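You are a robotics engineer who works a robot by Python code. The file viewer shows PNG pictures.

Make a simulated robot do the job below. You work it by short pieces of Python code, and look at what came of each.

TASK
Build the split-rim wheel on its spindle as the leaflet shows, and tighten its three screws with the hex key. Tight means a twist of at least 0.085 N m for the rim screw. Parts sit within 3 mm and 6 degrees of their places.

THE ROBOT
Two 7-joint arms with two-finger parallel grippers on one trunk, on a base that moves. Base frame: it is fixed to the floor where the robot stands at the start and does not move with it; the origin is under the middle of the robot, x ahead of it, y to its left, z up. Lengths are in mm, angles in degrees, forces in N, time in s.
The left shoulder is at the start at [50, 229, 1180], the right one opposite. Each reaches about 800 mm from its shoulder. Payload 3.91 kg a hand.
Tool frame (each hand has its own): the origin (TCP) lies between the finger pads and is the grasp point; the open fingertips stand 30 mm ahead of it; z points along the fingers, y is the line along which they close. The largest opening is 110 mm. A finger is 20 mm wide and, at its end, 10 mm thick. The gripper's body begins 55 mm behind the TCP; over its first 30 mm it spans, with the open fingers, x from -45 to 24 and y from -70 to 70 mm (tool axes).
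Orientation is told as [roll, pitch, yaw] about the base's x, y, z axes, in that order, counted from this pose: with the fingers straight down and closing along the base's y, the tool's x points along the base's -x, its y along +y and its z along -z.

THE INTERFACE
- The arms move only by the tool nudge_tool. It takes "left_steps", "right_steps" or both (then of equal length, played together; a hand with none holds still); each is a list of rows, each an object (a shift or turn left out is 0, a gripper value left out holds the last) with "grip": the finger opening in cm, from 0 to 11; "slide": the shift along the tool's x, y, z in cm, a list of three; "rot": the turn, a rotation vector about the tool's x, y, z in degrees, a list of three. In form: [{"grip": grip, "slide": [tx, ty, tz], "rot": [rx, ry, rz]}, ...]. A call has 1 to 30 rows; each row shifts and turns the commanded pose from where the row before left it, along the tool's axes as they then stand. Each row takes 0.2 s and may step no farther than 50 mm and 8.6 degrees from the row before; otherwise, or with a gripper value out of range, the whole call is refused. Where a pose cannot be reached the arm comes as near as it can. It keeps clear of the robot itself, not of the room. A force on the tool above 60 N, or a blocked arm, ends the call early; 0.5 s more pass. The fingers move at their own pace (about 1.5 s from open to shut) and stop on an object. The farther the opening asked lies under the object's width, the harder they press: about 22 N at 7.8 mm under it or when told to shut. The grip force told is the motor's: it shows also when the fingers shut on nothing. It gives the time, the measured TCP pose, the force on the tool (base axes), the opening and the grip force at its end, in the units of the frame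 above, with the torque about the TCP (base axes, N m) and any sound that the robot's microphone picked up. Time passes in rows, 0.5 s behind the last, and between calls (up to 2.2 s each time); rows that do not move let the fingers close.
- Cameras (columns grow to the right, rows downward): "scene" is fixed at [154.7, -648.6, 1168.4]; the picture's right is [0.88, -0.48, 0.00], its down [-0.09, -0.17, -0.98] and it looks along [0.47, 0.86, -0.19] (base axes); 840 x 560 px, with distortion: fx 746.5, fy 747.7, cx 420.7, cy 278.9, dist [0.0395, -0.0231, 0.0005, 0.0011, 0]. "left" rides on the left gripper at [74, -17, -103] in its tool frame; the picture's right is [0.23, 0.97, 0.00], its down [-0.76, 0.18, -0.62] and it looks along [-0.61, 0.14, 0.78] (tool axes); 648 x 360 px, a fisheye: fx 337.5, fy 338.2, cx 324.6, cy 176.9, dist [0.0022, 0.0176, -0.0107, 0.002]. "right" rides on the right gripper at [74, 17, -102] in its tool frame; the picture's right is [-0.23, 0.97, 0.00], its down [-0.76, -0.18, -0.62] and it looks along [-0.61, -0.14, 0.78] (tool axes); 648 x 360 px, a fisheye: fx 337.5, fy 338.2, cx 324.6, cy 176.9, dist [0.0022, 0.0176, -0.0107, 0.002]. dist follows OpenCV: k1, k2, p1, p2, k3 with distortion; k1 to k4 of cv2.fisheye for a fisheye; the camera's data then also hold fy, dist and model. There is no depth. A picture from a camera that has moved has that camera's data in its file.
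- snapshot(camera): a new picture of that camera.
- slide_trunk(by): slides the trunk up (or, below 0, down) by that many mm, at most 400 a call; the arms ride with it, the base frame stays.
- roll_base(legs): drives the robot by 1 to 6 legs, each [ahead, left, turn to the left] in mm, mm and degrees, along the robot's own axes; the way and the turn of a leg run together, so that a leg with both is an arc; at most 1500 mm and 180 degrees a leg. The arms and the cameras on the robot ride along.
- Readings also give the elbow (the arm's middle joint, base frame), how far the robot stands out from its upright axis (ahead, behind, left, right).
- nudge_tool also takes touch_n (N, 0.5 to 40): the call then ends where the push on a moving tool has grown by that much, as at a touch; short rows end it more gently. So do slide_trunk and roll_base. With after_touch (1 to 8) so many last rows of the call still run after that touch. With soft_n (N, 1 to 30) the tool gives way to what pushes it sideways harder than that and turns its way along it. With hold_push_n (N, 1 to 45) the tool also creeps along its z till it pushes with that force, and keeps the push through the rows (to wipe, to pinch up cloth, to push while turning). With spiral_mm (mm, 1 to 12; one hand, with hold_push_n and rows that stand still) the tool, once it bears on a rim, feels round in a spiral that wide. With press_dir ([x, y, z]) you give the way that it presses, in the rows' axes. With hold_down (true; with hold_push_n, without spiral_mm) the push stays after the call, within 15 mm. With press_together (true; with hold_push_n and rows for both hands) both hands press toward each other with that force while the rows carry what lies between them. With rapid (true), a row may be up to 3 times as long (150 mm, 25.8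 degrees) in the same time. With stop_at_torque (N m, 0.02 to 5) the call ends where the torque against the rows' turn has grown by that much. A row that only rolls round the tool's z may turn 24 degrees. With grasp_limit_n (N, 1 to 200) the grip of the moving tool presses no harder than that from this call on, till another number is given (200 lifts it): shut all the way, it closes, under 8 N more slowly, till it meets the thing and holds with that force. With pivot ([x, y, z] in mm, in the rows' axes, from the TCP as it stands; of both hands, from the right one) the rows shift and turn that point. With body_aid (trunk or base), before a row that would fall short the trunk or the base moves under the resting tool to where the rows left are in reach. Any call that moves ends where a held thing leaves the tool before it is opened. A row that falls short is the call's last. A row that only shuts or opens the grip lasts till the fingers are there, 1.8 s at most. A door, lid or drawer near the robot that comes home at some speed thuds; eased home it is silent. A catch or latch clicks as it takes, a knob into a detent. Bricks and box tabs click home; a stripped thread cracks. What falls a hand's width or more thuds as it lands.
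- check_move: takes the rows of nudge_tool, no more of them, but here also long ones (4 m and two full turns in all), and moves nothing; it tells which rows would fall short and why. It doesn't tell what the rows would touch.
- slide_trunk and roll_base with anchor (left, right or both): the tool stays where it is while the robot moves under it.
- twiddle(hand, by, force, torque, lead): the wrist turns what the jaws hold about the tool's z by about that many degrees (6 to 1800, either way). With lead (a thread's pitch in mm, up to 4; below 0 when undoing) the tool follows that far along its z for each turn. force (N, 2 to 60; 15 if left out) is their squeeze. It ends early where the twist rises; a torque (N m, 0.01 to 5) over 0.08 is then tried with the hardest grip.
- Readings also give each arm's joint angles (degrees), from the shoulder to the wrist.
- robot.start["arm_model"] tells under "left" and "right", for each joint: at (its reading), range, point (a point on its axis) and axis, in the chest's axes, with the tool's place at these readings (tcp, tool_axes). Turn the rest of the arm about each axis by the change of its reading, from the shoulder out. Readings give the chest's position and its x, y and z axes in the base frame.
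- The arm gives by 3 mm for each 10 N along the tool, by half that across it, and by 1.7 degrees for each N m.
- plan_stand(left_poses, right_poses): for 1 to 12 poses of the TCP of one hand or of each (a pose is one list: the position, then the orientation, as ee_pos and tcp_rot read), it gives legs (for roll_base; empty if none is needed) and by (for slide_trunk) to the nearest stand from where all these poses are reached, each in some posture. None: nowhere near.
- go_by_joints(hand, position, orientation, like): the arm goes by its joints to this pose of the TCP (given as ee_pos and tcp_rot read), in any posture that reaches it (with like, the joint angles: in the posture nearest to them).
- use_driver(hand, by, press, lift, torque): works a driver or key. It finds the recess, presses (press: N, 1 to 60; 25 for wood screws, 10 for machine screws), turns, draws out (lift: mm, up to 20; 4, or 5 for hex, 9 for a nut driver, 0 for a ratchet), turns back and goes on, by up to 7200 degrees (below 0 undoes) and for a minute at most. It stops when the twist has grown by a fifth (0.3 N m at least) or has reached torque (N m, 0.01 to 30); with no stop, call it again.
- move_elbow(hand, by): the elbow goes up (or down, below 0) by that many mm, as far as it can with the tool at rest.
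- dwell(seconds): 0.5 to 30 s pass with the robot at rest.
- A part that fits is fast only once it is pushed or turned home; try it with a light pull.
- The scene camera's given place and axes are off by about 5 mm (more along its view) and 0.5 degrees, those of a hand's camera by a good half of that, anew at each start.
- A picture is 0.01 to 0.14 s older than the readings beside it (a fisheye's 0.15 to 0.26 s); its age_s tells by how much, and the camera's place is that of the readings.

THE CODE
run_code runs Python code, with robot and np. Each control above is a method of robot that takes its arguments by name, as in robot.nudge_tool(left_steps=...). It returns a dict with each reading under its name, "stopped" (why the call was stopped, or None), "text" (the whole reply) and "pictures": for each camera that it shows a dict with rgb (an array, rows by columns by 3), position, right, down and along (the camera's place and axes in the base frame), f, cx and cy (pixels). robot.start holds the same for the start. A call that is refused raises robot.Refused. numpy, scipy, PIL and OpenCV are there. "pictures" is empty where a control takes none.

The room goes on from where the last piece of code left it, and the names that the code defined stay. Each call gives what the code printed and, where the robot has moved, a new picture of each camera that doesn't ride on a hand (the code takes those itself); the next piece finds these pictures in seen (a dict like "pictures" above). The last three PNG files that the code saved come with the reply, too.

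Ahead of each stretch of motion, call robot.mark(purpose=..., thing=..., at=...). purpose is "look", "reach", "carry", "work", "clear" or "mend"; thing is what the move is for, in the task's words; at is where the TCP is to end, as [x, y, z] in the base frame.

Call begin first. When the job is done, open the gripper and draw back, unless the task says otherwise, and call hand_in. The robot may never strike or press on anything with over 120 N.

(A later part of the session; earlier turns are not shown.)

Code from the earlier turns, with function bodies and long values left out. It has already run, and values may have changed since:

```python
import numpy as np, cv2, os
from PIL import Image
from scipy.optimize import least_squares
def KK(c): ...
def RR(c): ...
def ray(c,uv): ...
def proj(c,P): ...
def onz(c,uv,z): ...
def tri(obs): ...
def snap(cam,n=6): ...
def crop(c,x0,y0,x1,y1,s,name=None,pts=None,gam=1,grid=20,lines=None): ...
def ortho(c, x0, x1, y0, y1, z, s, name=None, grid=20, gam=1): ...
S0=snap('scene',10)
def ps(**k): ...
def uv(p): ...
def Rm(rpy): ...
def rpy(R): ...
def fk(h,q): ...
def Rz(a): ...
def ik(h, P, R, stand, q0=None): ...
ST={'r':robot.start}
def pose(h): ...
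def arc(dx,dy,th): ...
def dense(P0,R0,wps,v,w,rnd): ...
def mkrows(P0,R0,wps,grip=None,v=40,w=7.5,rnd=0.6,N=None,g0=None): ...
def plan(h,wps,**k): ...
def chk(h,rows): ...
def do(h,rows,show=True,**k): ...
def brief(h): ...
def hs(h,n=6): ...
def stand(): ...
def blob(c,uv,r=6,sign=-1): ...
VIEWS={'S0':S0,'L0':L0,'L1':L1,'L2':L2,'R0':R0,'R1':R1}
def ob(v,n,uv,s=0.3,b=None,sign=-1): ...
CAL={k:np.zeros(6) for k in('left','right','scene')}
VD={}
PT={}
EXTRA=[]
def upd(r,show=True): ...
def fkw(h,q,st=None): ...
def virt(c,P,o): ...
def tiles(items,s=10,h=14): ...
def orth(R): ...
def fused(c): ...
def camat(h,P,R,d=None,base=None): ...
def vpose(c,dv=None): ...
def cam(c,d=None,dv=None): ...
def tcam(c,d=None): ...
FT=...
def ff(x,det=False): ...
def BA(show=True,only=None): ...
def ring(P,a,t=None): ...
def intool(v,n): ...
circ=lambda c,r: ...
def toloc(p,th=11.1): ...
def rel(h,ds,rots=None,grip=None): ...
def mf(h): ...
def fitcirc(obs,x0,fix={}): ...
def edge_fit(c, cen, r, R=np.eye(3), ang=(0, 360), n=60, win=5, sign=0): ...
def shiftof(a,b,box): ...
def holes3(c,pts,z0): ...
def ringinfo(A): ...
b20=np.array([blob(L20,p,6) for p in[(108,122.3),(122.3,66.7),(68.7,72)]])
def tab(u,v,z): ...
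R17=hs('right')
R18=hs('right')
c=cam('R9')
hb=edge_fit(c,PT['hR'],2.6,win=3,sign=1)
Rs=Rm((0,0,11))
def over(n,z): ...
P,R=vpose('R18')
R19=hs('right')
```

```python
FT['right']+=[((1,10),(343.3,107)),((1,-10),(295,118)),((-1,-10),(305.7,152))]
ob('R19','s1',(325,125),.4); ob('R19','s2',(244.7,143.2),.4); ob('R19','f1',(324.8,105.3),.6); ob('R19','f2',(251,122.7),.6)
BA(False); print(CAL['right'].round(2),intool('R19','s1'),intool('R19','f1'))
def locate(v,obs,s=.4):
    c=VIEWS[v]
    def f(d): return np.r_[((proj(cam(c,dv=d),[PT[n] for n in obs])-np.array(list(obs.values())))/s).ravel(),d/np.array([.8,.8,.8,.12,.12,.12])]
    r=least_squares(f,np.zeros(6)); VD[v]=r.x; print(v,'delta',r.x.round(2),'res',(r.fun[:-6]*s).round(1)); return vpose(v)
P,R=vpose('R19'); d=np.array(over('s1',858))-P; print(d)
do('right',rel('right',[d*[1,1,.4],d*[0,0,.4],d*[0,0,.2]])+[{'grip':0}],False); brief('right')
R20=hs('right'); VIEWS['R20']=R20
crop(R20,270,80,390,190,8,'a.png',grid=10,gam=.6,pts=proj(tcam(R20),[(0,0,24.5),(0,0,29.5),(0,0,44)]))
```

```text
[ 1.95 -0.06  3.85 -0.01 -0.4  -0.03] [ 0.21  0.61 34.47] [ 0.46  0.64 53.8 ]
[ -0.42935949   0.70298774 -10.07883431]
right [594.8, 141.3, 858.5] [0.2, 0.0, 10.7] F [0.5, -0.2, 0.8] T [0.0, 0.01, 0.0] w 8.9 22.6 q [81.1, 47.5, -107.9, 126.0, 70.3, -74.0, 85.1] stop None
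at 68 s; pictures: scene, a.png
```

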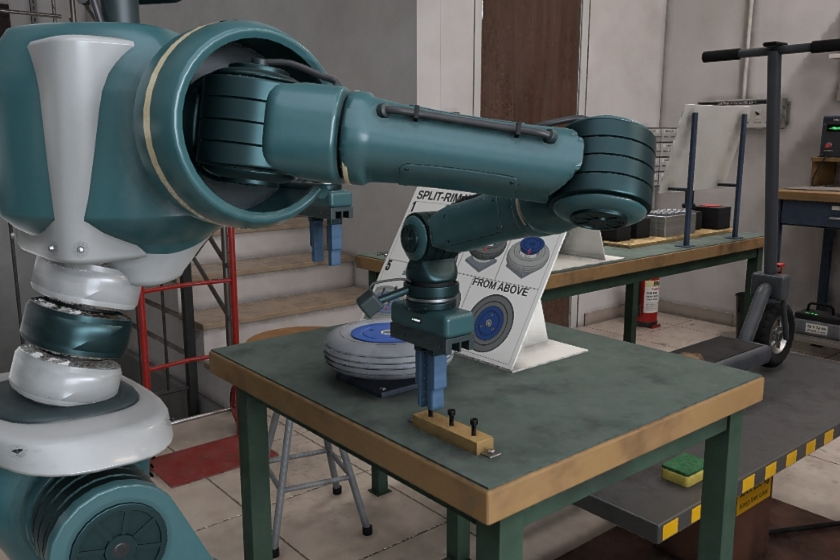

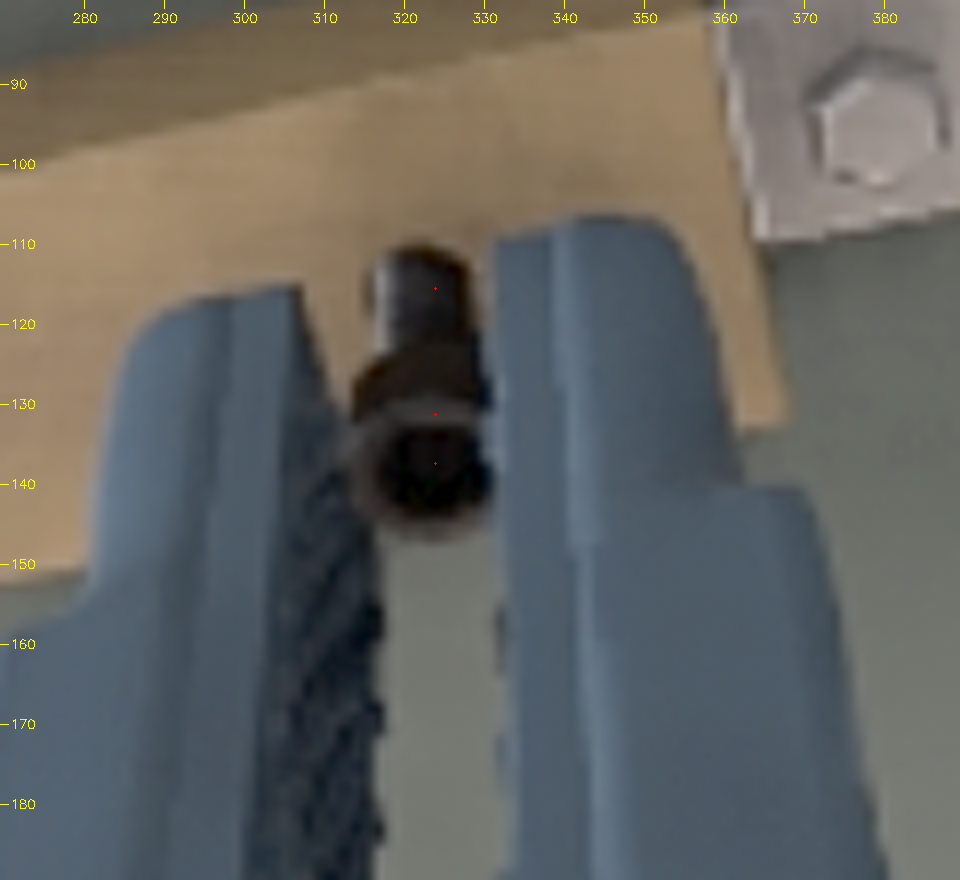

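```python
robot.mark(purpose='carry',thing='rim screw',at=[662.9,342.9,910])
P,R=pose('right')
rows=mkrows(P,R,[((P[0],P[1],885),Rs,14),((603,175,948),Rs),(over('BF',948),Rs),(over('BF',939.5),Rs,8)],v=38,rnd=.6)
do('right',rows,False); brief('right')
R21=hs('right'); VIEWS['R21']=R21
crop(R21,230,0,430,170,7,'a.png',grid=10,gam=.6,pts=np.r_[proj(tcam(R21),[(0,0,24.5),(0,0,59.5)]),proj(cam('R21'),[PT[n] for n in('BF','BL','BR','sp')])])
S9=snap('scene',10); crop(S9,365,295,435,350,16,'b.png',grid=5,gam=.7,pts=proj(cam('S0'),[PT['BF'],PT['BF']+[0,0,5],PT['BF']+[0,0,20]]))
```

```text
right [663.3, 344.7, 939.3] [-0.2, -0.2, 11.2] F [0.3, -0.4, 0.1] T [0.02, 0.0, 0.0] w 8.9 22.3 q [88.0, 10.7, -96.4, 88.5, 87.9, -83.4, 80.5] stop None
at 71 s; pictures: scene, a.png, b.png
```

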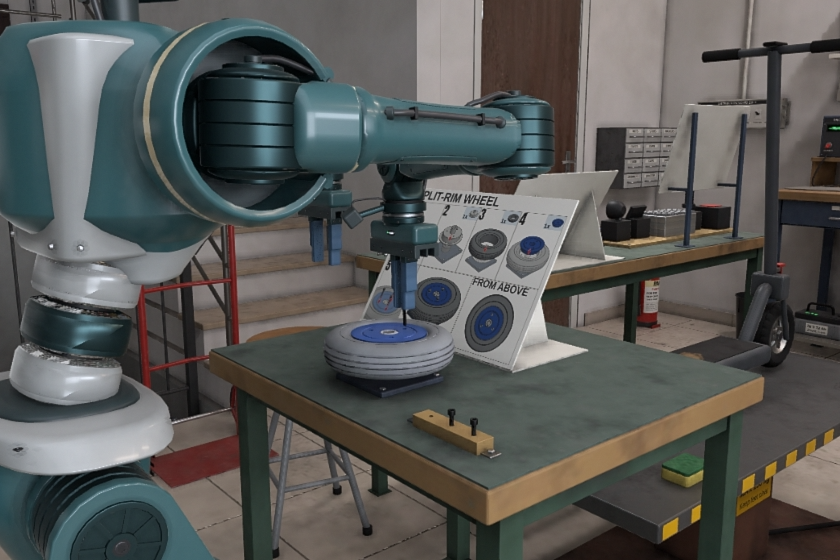

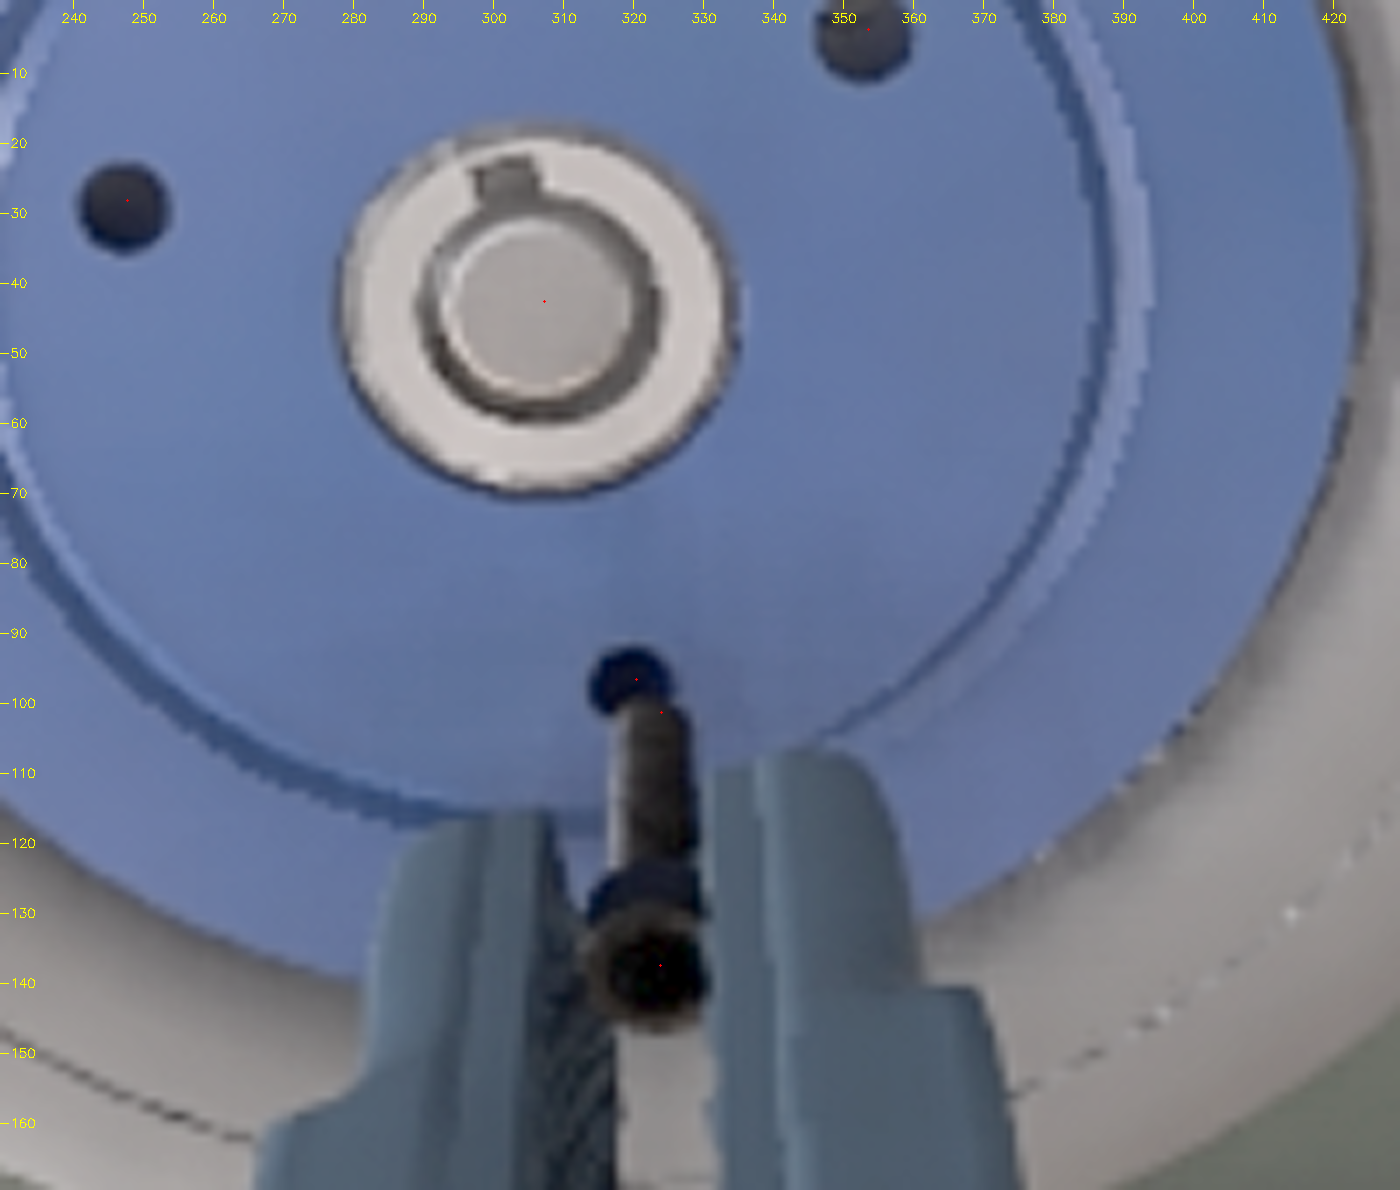

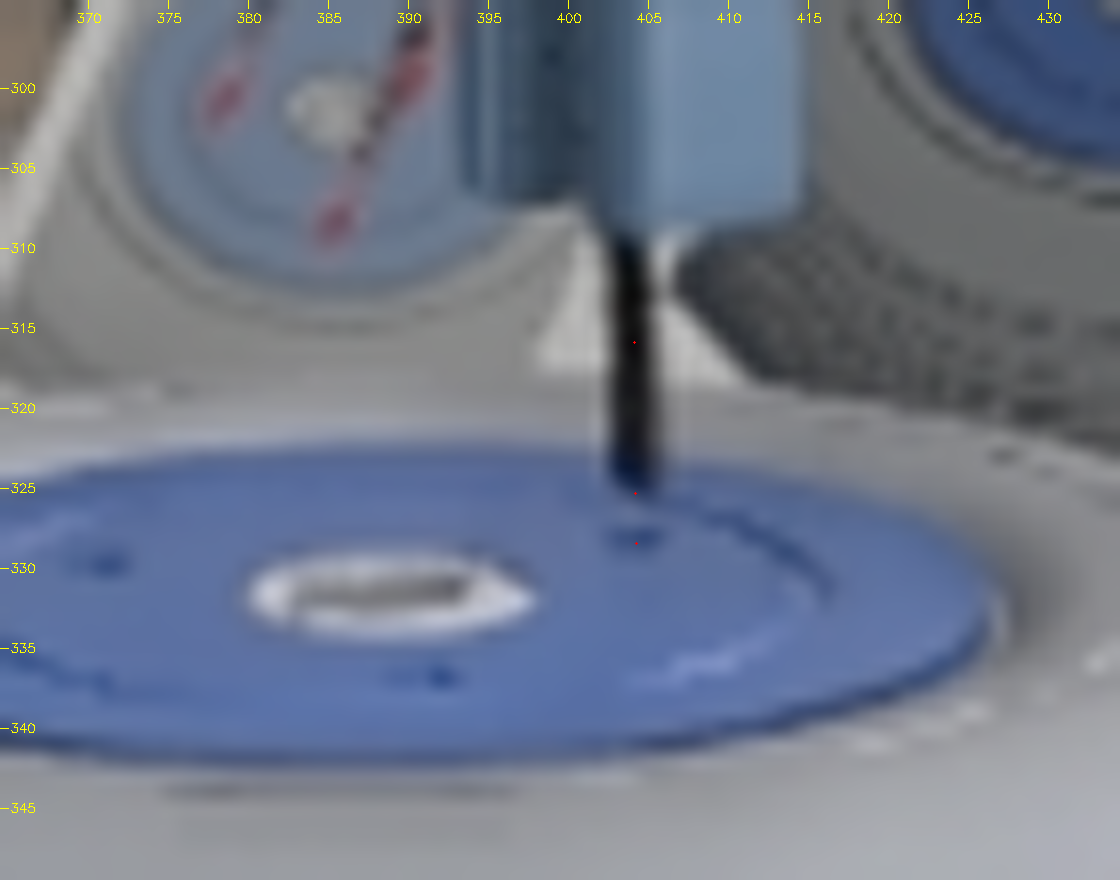

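```python
P,R=locate('R21',{'BF':(319.6,97),'BR':blob(R21,(247.3,29.3),9),'BL':(352.8,4.5),'sp':(306.3,43.6)})
tip=tri([(cam('R21'),(323.2,103.3)),(cam('S0'),(404.2,324.9))]); print(tip,PT['BF'],R.T@(tip[0]-P))
print('head',onz(tcam(R21),[(323,138)],24.5),'tip',onz(tcam(R21),[(323.2,103.3)],59.5))
```

```text
R21 delta [-0.49  0.39  0.21  0.01  0.   -0.01] res [ 0.2  0.3 -0.1 -0.2 -0.2  0.1  0.2 -0.2]
(array([663.7, 344.8, 880.4]), [array([ 0. , -0.1]), array([ 0., -0.])]) [662.74057274 342.93870201 875.2537532 ] [-0.82198019 -0.55682086 59.26093648]
head [[-0.22007277 -0.43850953 24.5       ]] tip [[-1.02355907 -0.65505371 59.5       ]]
at 71 s; pictures: none, as the robot has not moved
```

```python
TIP=np.array([-.9,-.6,59.3])
do('right',rel('right',[(-.9,-1.7,-1.5),(0,0,-1.5)]),False); brief('right')
R22=hs('right'); VIEWS['R22']=R22
pr=proj(cam('R22'),[PT[n] for n in('BR','BL','sp')])
P,R=locate('R22',{'BR':blob(R22,pr[0],9),'sp':blob(R22,pr[2],13,sign=1)})
print('tip-hole',P+R@TIP-PT['BF'])
crop(R22,230,0,430,170,6,'a.png',grid=10,gam=.6,pts=np.r_[proj(tcam(R21),[TIP]),proj(cam('R22'),[PT[n] for n in('BF','BL','BR','sp')])])
```

```text
right [660.9, 342.0, 935.6] [-0.2, -0.1, 11.2] F [0.4, -0.5, 0.1] T [-0.01, 0.02, -0.03] w 8.9 21.8 q [87.6, 11.1, -96.6, 89.2, 87.6, -83.2, 80.8] stop None
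R22 delta [ 0.54  0.1   0.88 -0.   -0.    0.01] res [-0.5 -0.   0.5  0.1]
tip-hole [-0.14312952 -0.74646345  1.83949319]
at 71 s; pictures: scene, a.png
```

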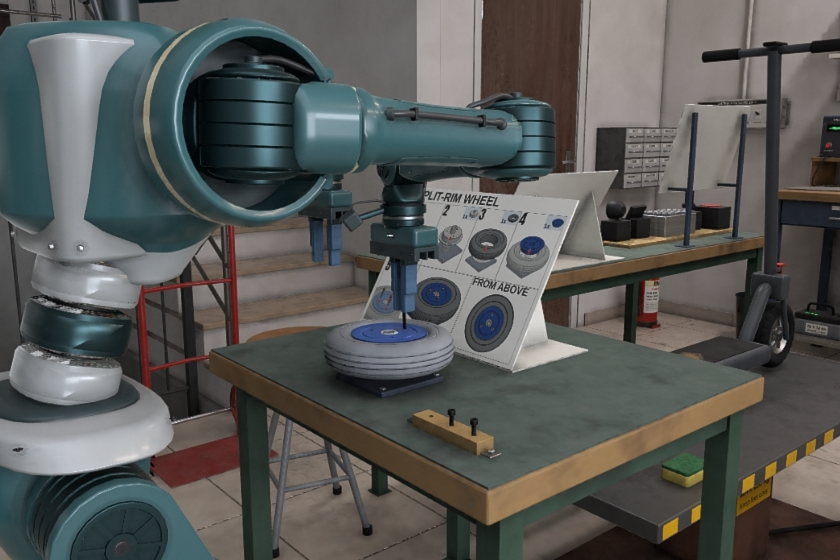

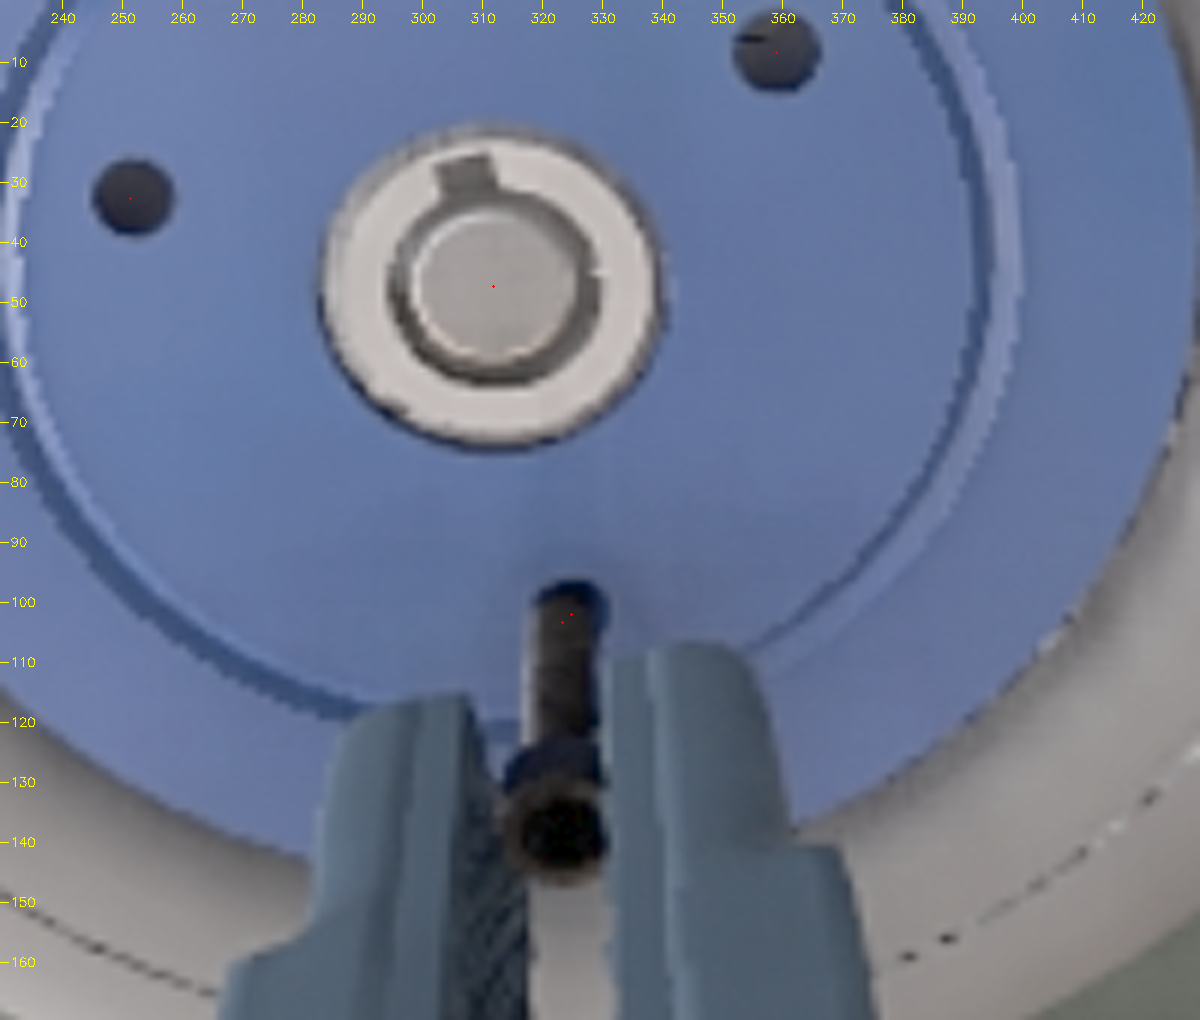

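```python
do('right',rel('right',[(.15,.5,-1),(0,0,-2),(0,0,-3)]+[(.03,0,-4)]*4+[(0,0,-2)]*4),False,touch_n=3); brief('right'); mf('right')
R23=hs('right'); VIEWS['R23']=R23
pr=proj(cam('R23'),[PT[n] for n in('BR','BL','sp')])
P,R=locate('R23',{'BR':blob(R23,pr[0],10),'BL':blob(R23,pr[1],10)})
print('tip-hole',P+R@TIP-PT['BF'])
crop(R23,230,0,430,170,6,'a.png',grid=10,gam=.6,pts=np.r_[proj(tcam(R21),[TIP]),proj(cam('R23'),[PT[n] for n in('BF','BL','BR','sp')])])
```

```text
right [660.5, 342.9, 909.7] [-0.2, -0.5, 11.1] F [0.9, 0.3, 1.4] T [0.03, -0.02, 0.01] w 8.8 21.8 q [85.1, 10.8, -98.1, 88.5, 84.9, -81.0, 80.9] stop stopped in row 10 (right hand): the force on the tool changed by as much as was asked; the commanded pose now lies on the row's line, as far along as the tool got
mean None ["right joints allow a turn about the tool's z of: [90.0, -250.0]", "stopped in row 10 (right hand): the force on the tool changed by as much as was asked; the commanded pose now lies on the row's line, as far along as the tool got"]
R23 delta [ 0.19  0.05  0.56 -0.02  0.    0.05] res [-0.1  0.3  0.1 -0.3]
tip-hole [ -0.32991065  -0.72144811 -24.7446821 ]
at 74 s; pictures: scene, a.png
```

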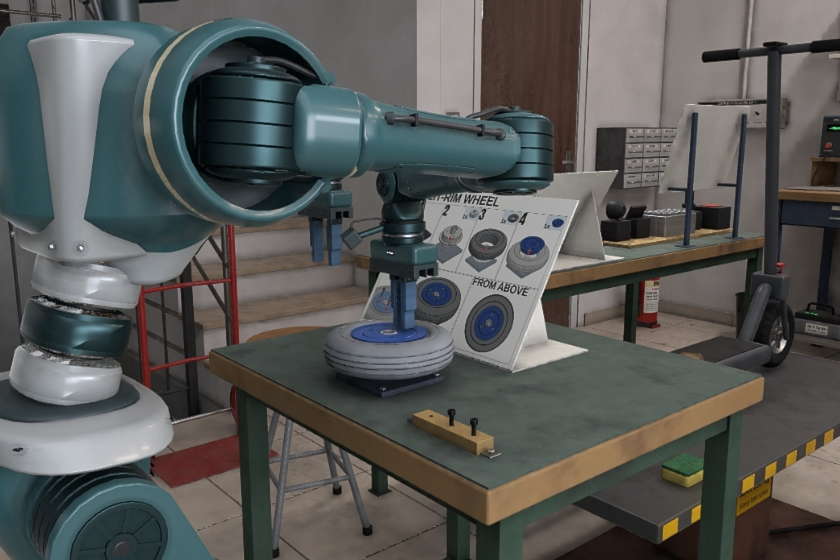

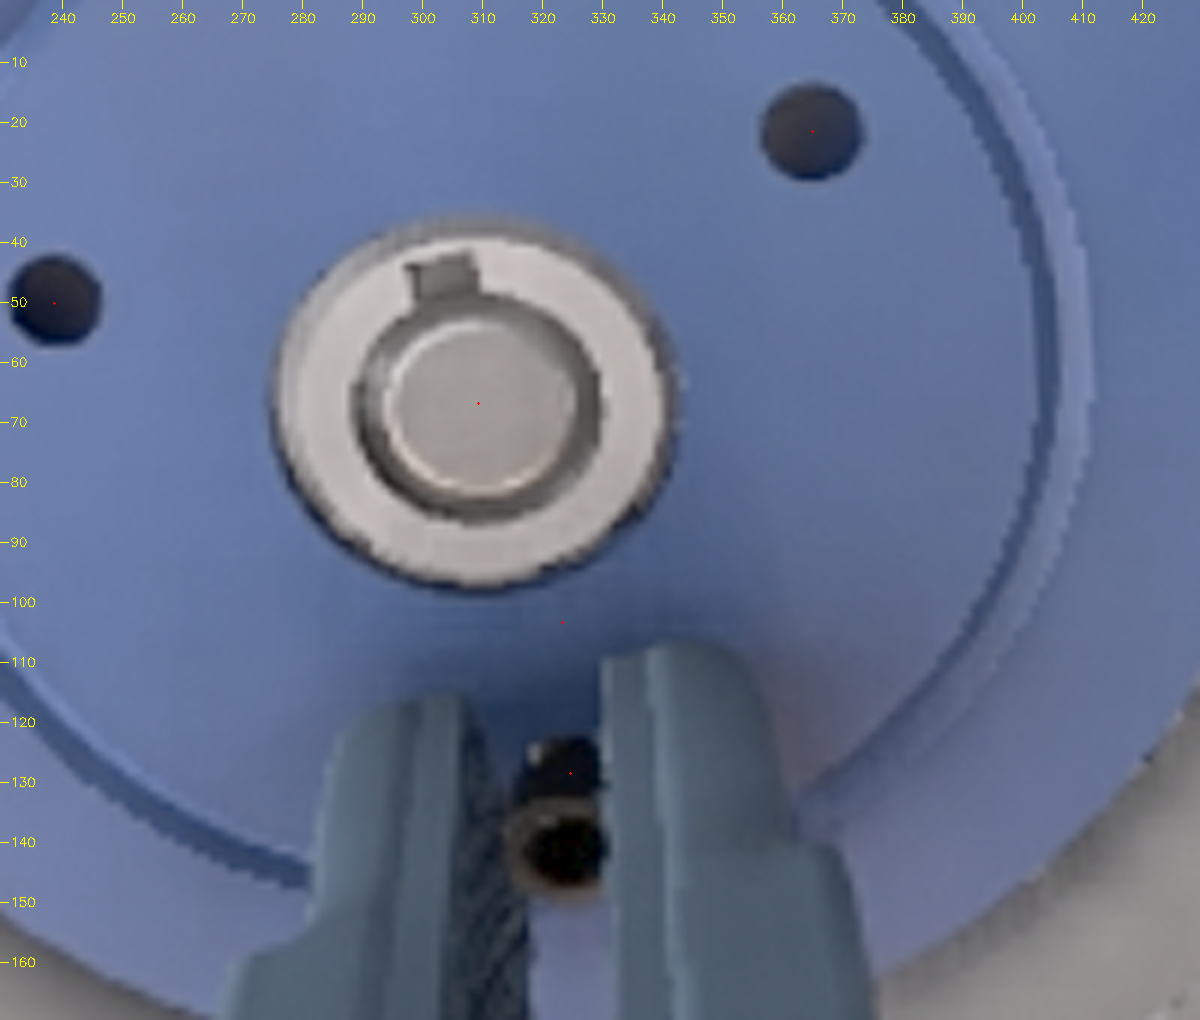

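```python
print(R.T@(PT['BF']-P), onz(tcam(R23),[(323.5,141)],24.5))
robot.mark(purpose='work',thing='rim screw',at=[662.7,342.9,908])
d=PT['BF']-P; d[2]=0.6
rows=[{'grip':1.5}]+rel('right',[d],rots=[(.15,.35,0)]); print(rows)
do('right',rows,False); brief('right')
R24=hs('right'); VIEWS['R24']=R24
pr=proj(cam('R24'),[PT[n] for n in('BR','BL','sp')])
P,R=locate('R24',{'BR':blob(R24,pr[0],10),'BL':blob(R24,pr[1],10)}); print(R.T@(PT['BF']-P))
r=upd(robot.twiddle(hand='right',by=1080,lead=0.8))
R25=hs('right'); VIEWS['R25']=R25
Image.fromarray(np.hstack([crop(c,270,80,380,180,7,None,grid=10,gam=.6) for c in (R24,R25)])).save('a.png')
```

```text
[-1.55143919 -0.05249862 34.55723359] [[-1.76110483 -0.57959887 24.5       ]]
[{'grip': 1.5}, {'slide': [-0.18191322561030368, -0.018606398611194373, -0.05835015907134529], 'rot': [-0.2145684174639372, 0.31457875720552325, 0.0007744301453347992]}]
right [661.3, 342.6, 909.9] [0.1, 0.0, 11.1] F [0.2, 0.0, -1.3] T [-0.01, 0.05, 0.05] w 14.4 0.0 q [84.9, 10.9, -97.8, 88.0, 85.3, -81.0, 80.3] stop None
R24 delta [-1.27 -0.17  0.19 -0.02  0.02  0.06] res [-0.1  0.3  0.1 -0.4]
[-1.44889563 -0.04444131 34.64407248]
clock: 135.9
left_ee_pos: [634.3, 595.5, 974.1]
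left_tcp_rot: [-0.2, -0.1, 11.3]
left_contact_force: [-0.1, -0.3, -0.4]
left_mean force: [-0.03, -0.07, 0.02]
left_torque: [-0.02, -0.01, 0.04]
left_grip_width: 44.4
left_gripper_force: 0.1
left_joint angles: [87.9, 54.5, -89.9, 99.9, 88.5, -88.5, 43.1]
left_elbow: [366.8, 736.5, 1173.7]
right_ee_pos: [661.8, 342.5, 907.3]
right_tcp_rot: [-0.3, 0.8, -87.4]
right_contact_force: [0.3, -0.5, -0.2]
right_mean force: [0.0, 0.24, 0.04]
right_torque: [-0.02, 0.02, 0.0]
right_grip_width: 16.5
right_gripper_force: 0.0
right_joint angles: [47.7, 0.6, -50.9, 88.1, 40.5, -115.5, 160.8]
right_elbow: [573.0, 80.9, 977.6]
trunk travel left (down, up): [-399.0, 104.0]
robot x, y, heading: [239.3, 221.6, 13.6]
stands out: [519.0, 295.0, 532.0, 295.0]
chest position: [240.5, 222.0, 1177.4]
chest axes: [[0.9721, 0.2348, 0.0], [-0.2348, 0.9721, 0.0], [0.0, 0.0, 1.0]]
fingers rolled: 973.0
strokes: 7
at 136 s; pictures: scene, a.png
```

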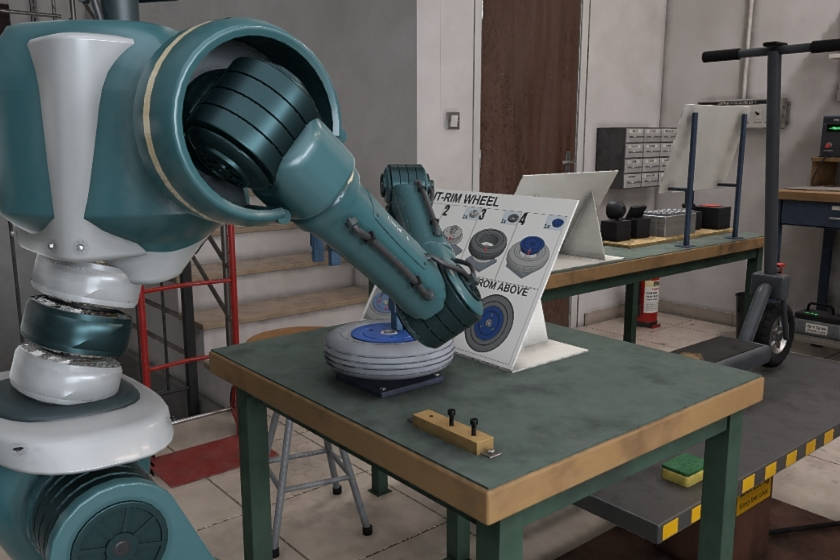

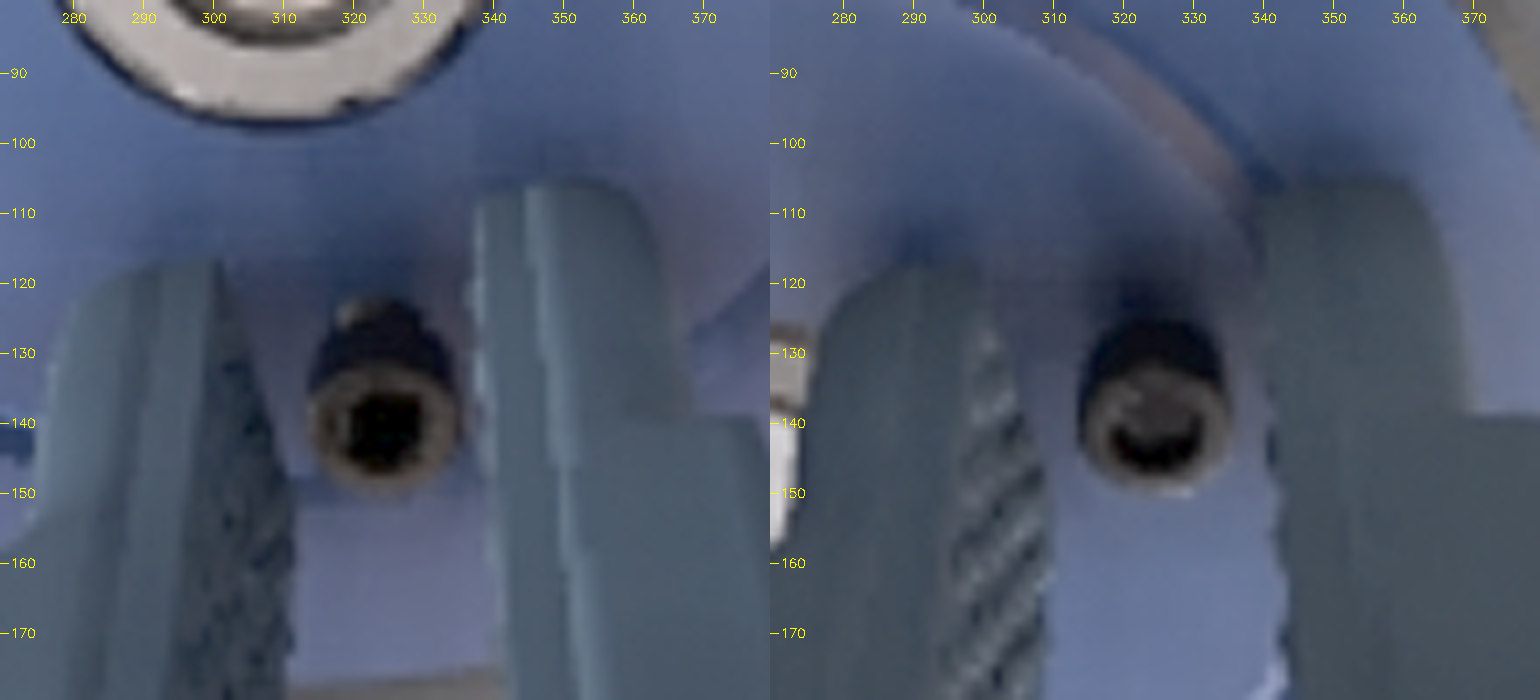

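```python
st=stand(); q0=np.array(ST['r']['right_joint angles'])
Rs2=Rm((0,0,101))
qa,e,el=ik('right',(662,342.5,950),Rm((0,0,-50)),st,q0); print(qa,e,el)
qb,e,el=ik('right',over('s2',905),Rs2,st,[81,48,-100,127,72,-76,0]); print(qb,e,el)
for qs in (q0+[3,0,0,2,0,0,-38],):
  for t_ in np.linspace(0,1,9):
    p,R,pts=fk('right',qs+(qb-qs)*t_); c=np.array([st[0],st[1],st[3]])
    print((Rz(st[2])@p+c).round(),rpy(Rz(st[2])@R).round(),(Rz(st[2])@pts[3]+c).round())
rows=plan('right',[((662,342.5,925),(0,0,-85),12),((662,342.5,955),(0,0,-55))],rnd=.5); chk('right',rows)
print(PT['s2'])
```

```text
[ 80.  11. -85.  89.  81. -93. 141.] 0.0 [ 648.   42. 1128.]
[ 80.  58. -97. 131.  75. -82. -13.] 0.0 [ 575. -193. 1143.]
[672. 348. 934.] [  4.  -0. -48.] [581.  81. 991.]
[683. 327. 937.] [  6.  -6. -28.] [ 600.   47. 1006.]
[689. 302. 937.] [  4. -11.  -7.] [ 613.   12. 1024.]
[690. 273. 933.] [ -1. -13.  13.] [ 621.  -24. 1044.]
[685. 241. 928.] [ -6. -12.  34.] [ 624.  -60. 1066.]
[675. 206. 921.] [-9. -8. 52.] [ 621.  -95. 1087.]
[659. 169. 915.] [-9. -3. 69.] [ 611. -129. 1108.]
[637. 134. 910.] [-5.  0. 86.] [ 596. -162. 1127.]
[608. 103. 906.] [ -1.   0. 101.] [ 575. -192. 1144.]
8 rows: every row is in reach
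[603.60168798 102.48472417 833.59118158]
at 136 s; pictures: scene
```

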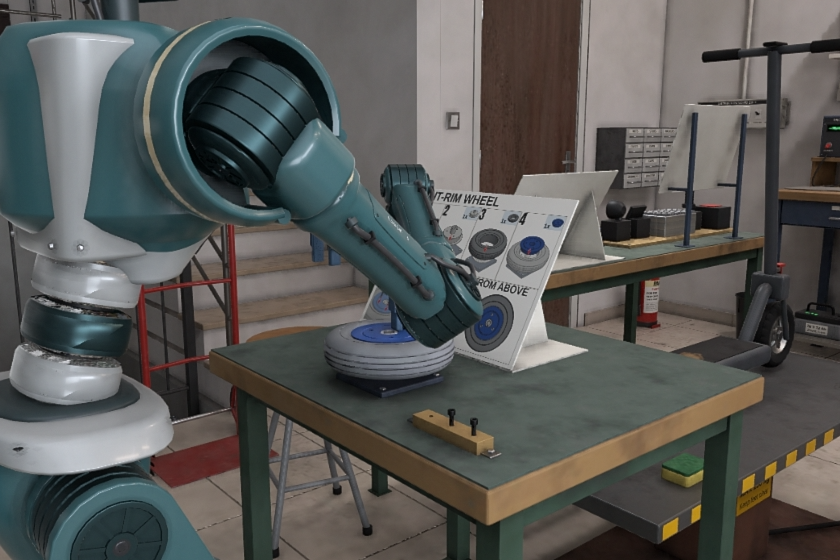

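```python
robot.mark(purpose='clear',thing='rim screw',at=[662,342.5,950])
do('right',plan('right',[((662,342.5,925),(0,0,-85),14),((661,340,950),(0,0,-62))],rnd=.5,grip=2.0),False); brief('right')
R26=hs('right'); VIEWS['R26']=R26
robot.mark(purpose='reach',thing='rim screw',at=[603.6,102.5,858])
upd(robot.go_by_joints(hand='right',position=[603.6,102.5,895],orientation=[0,0,101],like=[80,58,-97,131,75,-82,-13]),False); brief('right'); print(ST['r']['right_elbow'])
R27=hs('right'); VIEWS['R27']=R27
crop(R26,200,0,450,170,5,'a.png',grid=10,gam=.6,pts=proj(cam('R26'),[PT['BF']+[0,0,z] for z in(0,5,8.6,11)]))
crop(R27,230,0,430,190,6,'b.png',grid=10,gam=.6,pts=proj(cam('R27'),[PT[n] for n in('s2','s3','f1','f2','f3')]))
```

```text
right [660.9, 339.3, 950.3] [0.1, 0.1, -62.0] F [0.6, 0.2, -0.5] T [-0.01, 0.01, 0.01] w 20.5 0.1 q [63.4, 7.5, -64.4, 90.3, 62.0, -109.5, 147.4] stop None
right [604.3, 101.6, 895.0] [-0.1, -0.1, 100.9] F [-0.6, 0.3, 0.9] T [0.03, -0.02, 0.03] w 20.5 0.0 q [79.9, 58.0, -99.5, 130.5, 74.1, -79.9, -13.0] stop None
[576.4, -191.5, 1142.2]
at 142 s; pictures: scene, a.png, b.png
```

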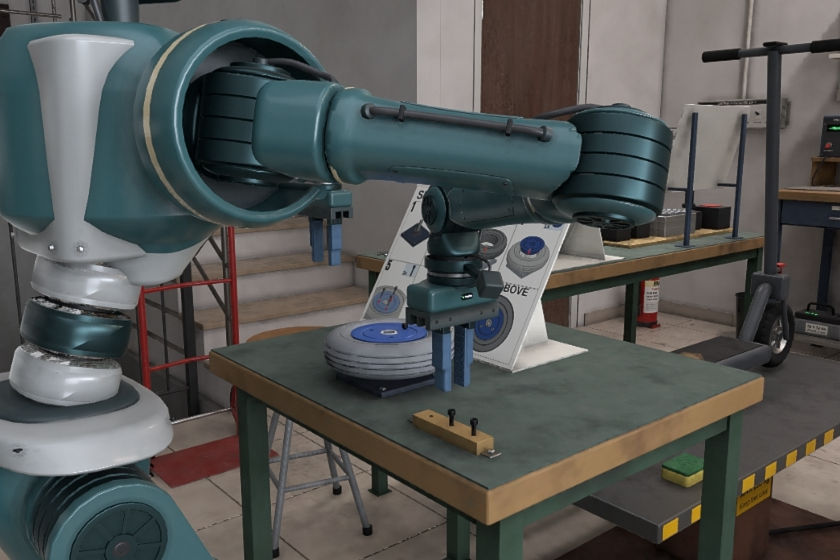

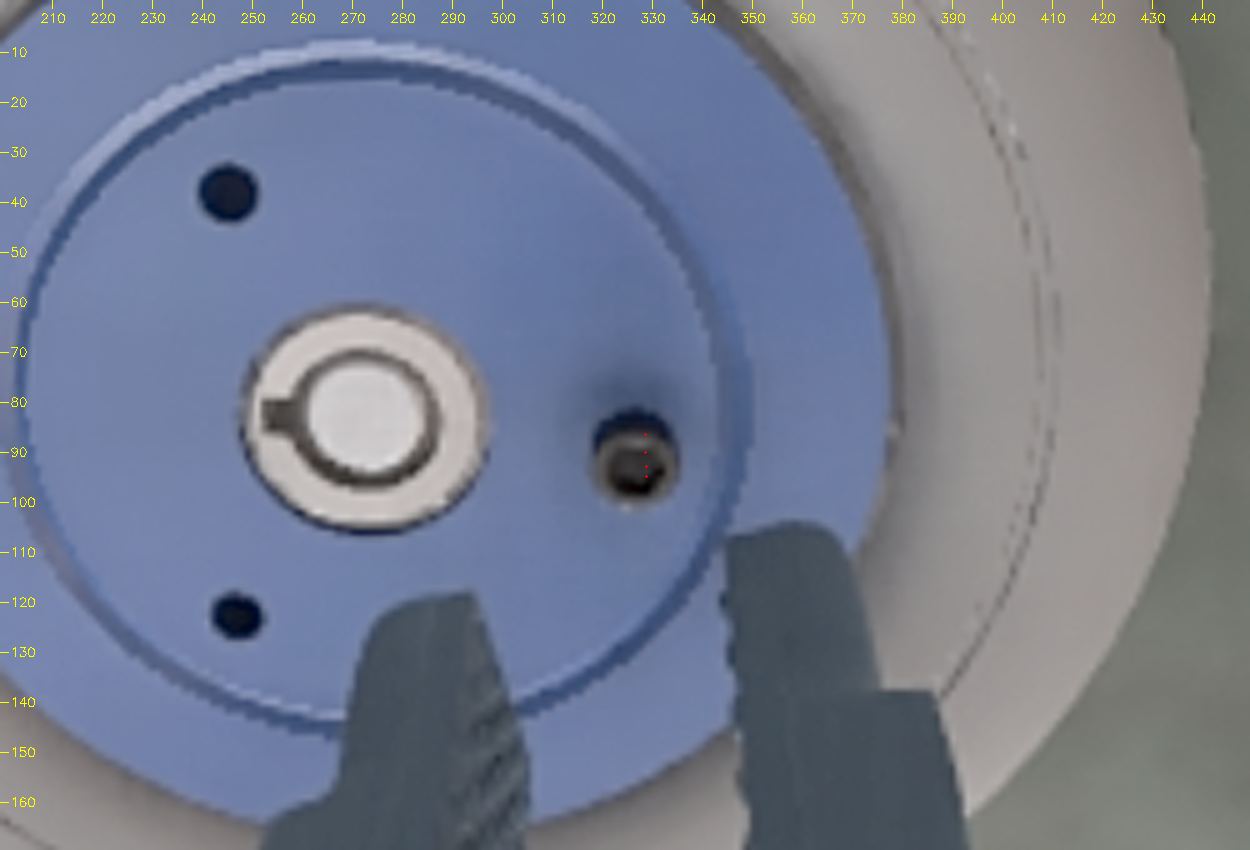

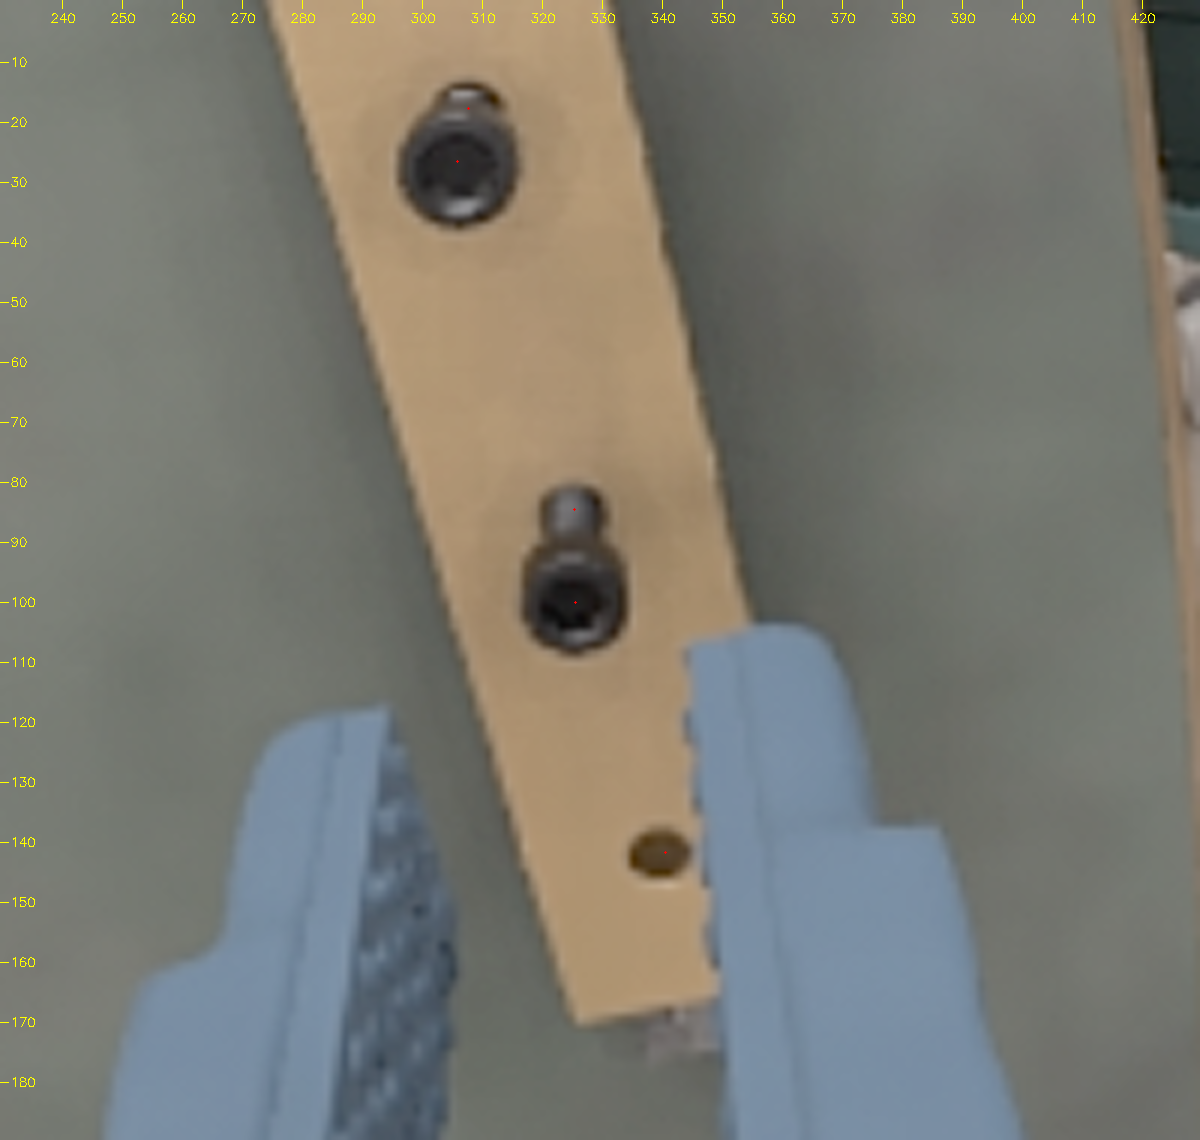

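```python
ob('R27','s2',(325.2,100.2),.4); ob('R27','s3',(306,27.3),.4); ob('R27','f1',(339.5,141.8),b=7); ob('R27','f2',(325.2,85),.6)
ob('R26','BL',(245.2,38.2),b=8); ob('R26','BR',(247,122.7),b=7); ob('R26','sp',(272.7,83),.5)
BA(only=('BF','BL','BR','s2','s3'))
P,R=vpose('R27'); print(P,rpy(R))
rows=mkrows(P,R,[(over('s2',870),Rs2,14),(over('s2',858),Rs2,6)],rnd=.4)
do('right',rows,False); brief('right')
R28=hs('right'); VIEWS['R28']=R28
crop(R28,250,20,400,190,6,'a.png',grid=10,gam=.6,pts=proj(tcam(R28),[(0,0,24.5),(0,0,44)]))
```

```text
left [ 2.54 -1.23 -3.69 -0.03  0.12 -0.1 ] [0.42 0.3  0.7  0.08 0.11 0.08]
right [ 2.09 -0.16  3.62 -0.05 -0.39 -0.08] [0.44 0.31 0.7  0.1  0.12 0.08]
scene [-2.67  2.15 -8.51  0.03  0.19  0.18] [1.66 2.18 1.72 0.1  0.08 0.1 ]
BF [662.5 342.9 875.5] [0.4 0.4 0.8]
BL [613.6 360.2 875.5] [0.4 0.3 0.8]
BR [622.9 309.1 875.5] [0.4 0.3 0.8]
s2 [603.4 102.6 833.7] [0.4 0.4 0.8]
s3 [611.   63.2 833.7] [0.5 0.5 0.8]
{} cost 67.5 [ 9.62  0.66 -0.03]
{'L0': [0.1, 0.3, -0.3], 'L1': [0.2, 0.6, 0.2], 'L2': [-1.3, -0.1, 0.0], 'L3': [0.4, 0.0, 0.2], 'L5': [-0.6, -0.1, 0.0], 'L6': [0.4, 0.1, 1.6], 'R0': [0.3, 0.0, 0.1], 'R1': [0.2, 0.9, -0.3], 'L7': [-0.4, -0.1, -0.1], 'L9': [-0.2, -0.4, -0.4], 'L10': [0.4, -0.4, -0.0], 'L11': [0.1, -0.4, -0.2], 'L12': [-0.0, -0.1, -0.4], 'L13': [0.1, 0.7, 0.3], 'R6': [0.3, 0.4, 1.2], 'R7': [0.2, -0.8, -1.0], 'R9': [-0.1, -0.3, 0.2], 'R10': [-0.7, -0.7, -0.4], 'R11': [0.5, -0.1, 0.9], 'L20': [-0.9, 0.7, -0.5], 'L21': [0.1, -0.1, 0.4], 'R16': [0.4, 0.8, -0.2], 'R17': [-0.5, -0.9, -1.2], 'R18': [0.2, -0.1, -0.7], 'R19': [0.1, -0.1, 0.6], 'R21': [-0.5, 0.4, 0.2], 'R22': [0.5, 0.1, 0.9], 'R23': [0.2, 0.1, 0.6], 'R24': [-1.3, -0.2, 0.2], 'R26': [0.8, 0.4, 0.1], 'R27': [-0.3, -0.1, 0.1]}
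[604.02045372 102.43467956 894.59586821] [-2.45857820e-02 -1.04898065e-01  1.00985302e+02]
right [602.6, 102.5, 857.7] [0.0, -0.1, 100.9] F [0.7, 0.1, 0.1] T [0.0, 0.02, 0.0] w 20.5 0.0 q [75.2, 56.5, -101.9, 127.7, 68.3, -76.3, -12.7] stop None
at 143 s; pictures: scene, a.png
```

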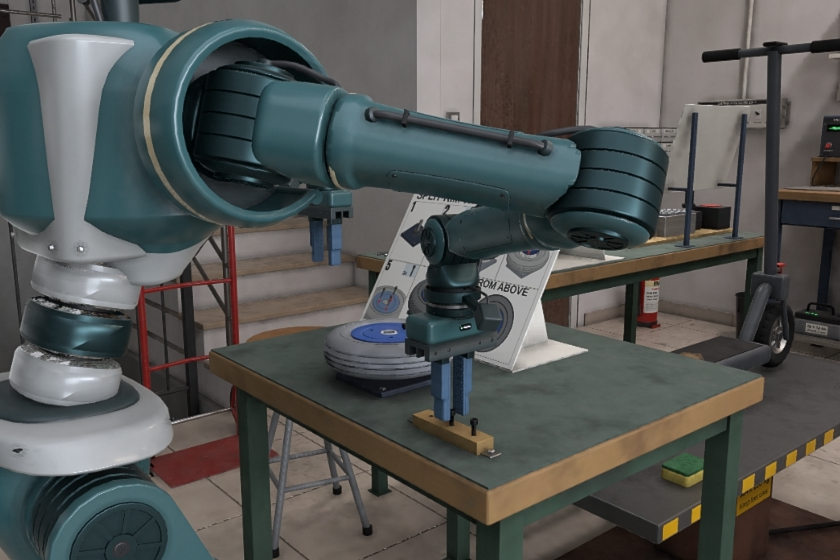

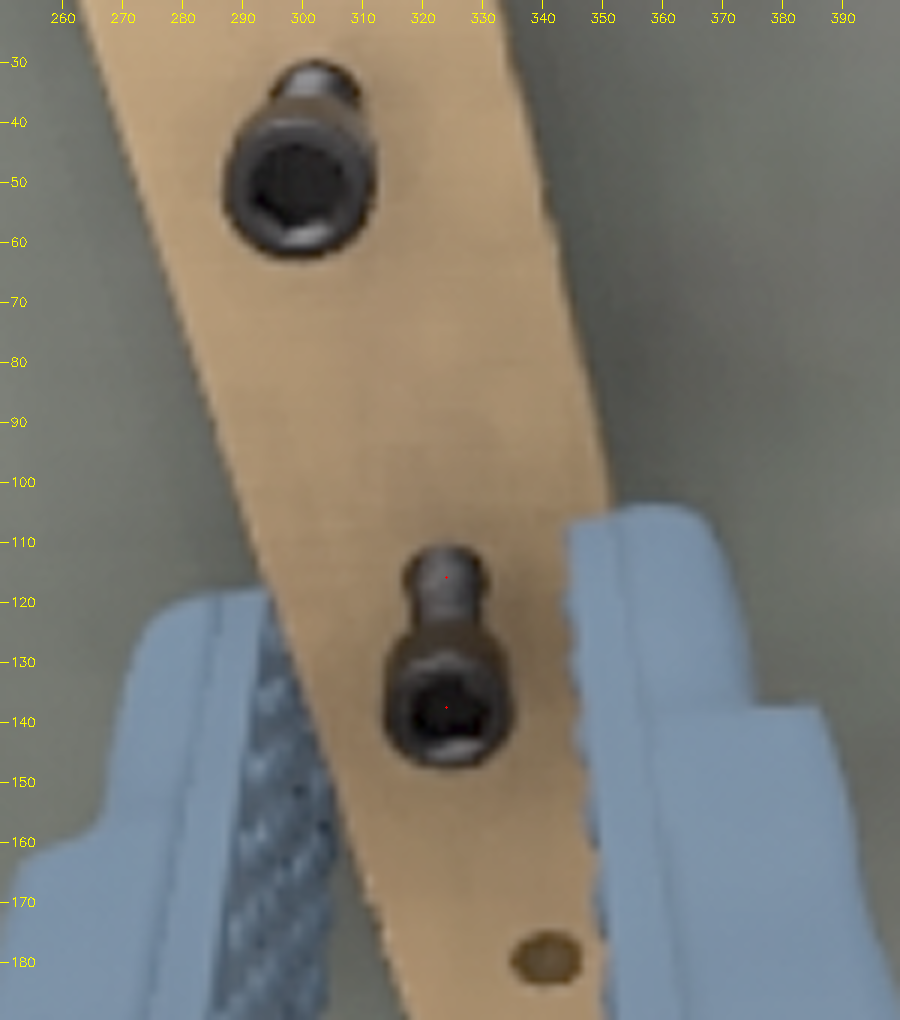

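```python
do('right',[{'grip':0}],False); brief('right')
robot.mark(purpose='carry',thing='rim screw',at=[613.6,360.2,910])
P,R=pose('right')
rows=mkrows(P,R,[((P[0],P[1],885),Rs2,14),((605,165,948),Rs2),(over('BL',948),Rs2),(over('BL',938),Rs2,6)],v=38,rnd=.6)
do('right',rows,False); brief('right')
R29=hs('right'); VIEWS['R29']=R29
crop(R29,230,0,430,170,7,'a.png',grid=10,gam=.6,pts=np.r_[proj(tcam(R29),[(0,0,24.5),(0,0,59.5)]),proj(cam('R29'),[PT[n] for n in('BF','BL','BR','sp')])])
S12=snap('scene',10); crop(S12,345,295,425,350,14,'b.png',grid=5,gam=.7,pts=proj(cam('S0'),[PT['BL'],PT['BL']+[0,0,3],PT['BL']+[0,0,20]]))
```

```text
right [602.6, 102.5, 857.8] [-0.1, -0.1, 100.9] F [-0.9, 0.0, 0.1] T [0.0, -0.01, -0.02] w 8.9 21.6 q [75.2, 56.5, -101.9, 127.7, 68.3, -76.3, -12.7] stop None
right [614.3, 361.3, 938.0] [0.1, 0.3, 100.8] F [0.3, 0.4, -0.5] T [0.02, 0.01, -0.01] w 8.8 22.0 q [83.4, 7.6, -92.4, 93.7, 83.4, -87.4, -1.0] stop None
at 147 s; pictures: scene, a.png, b.png
```

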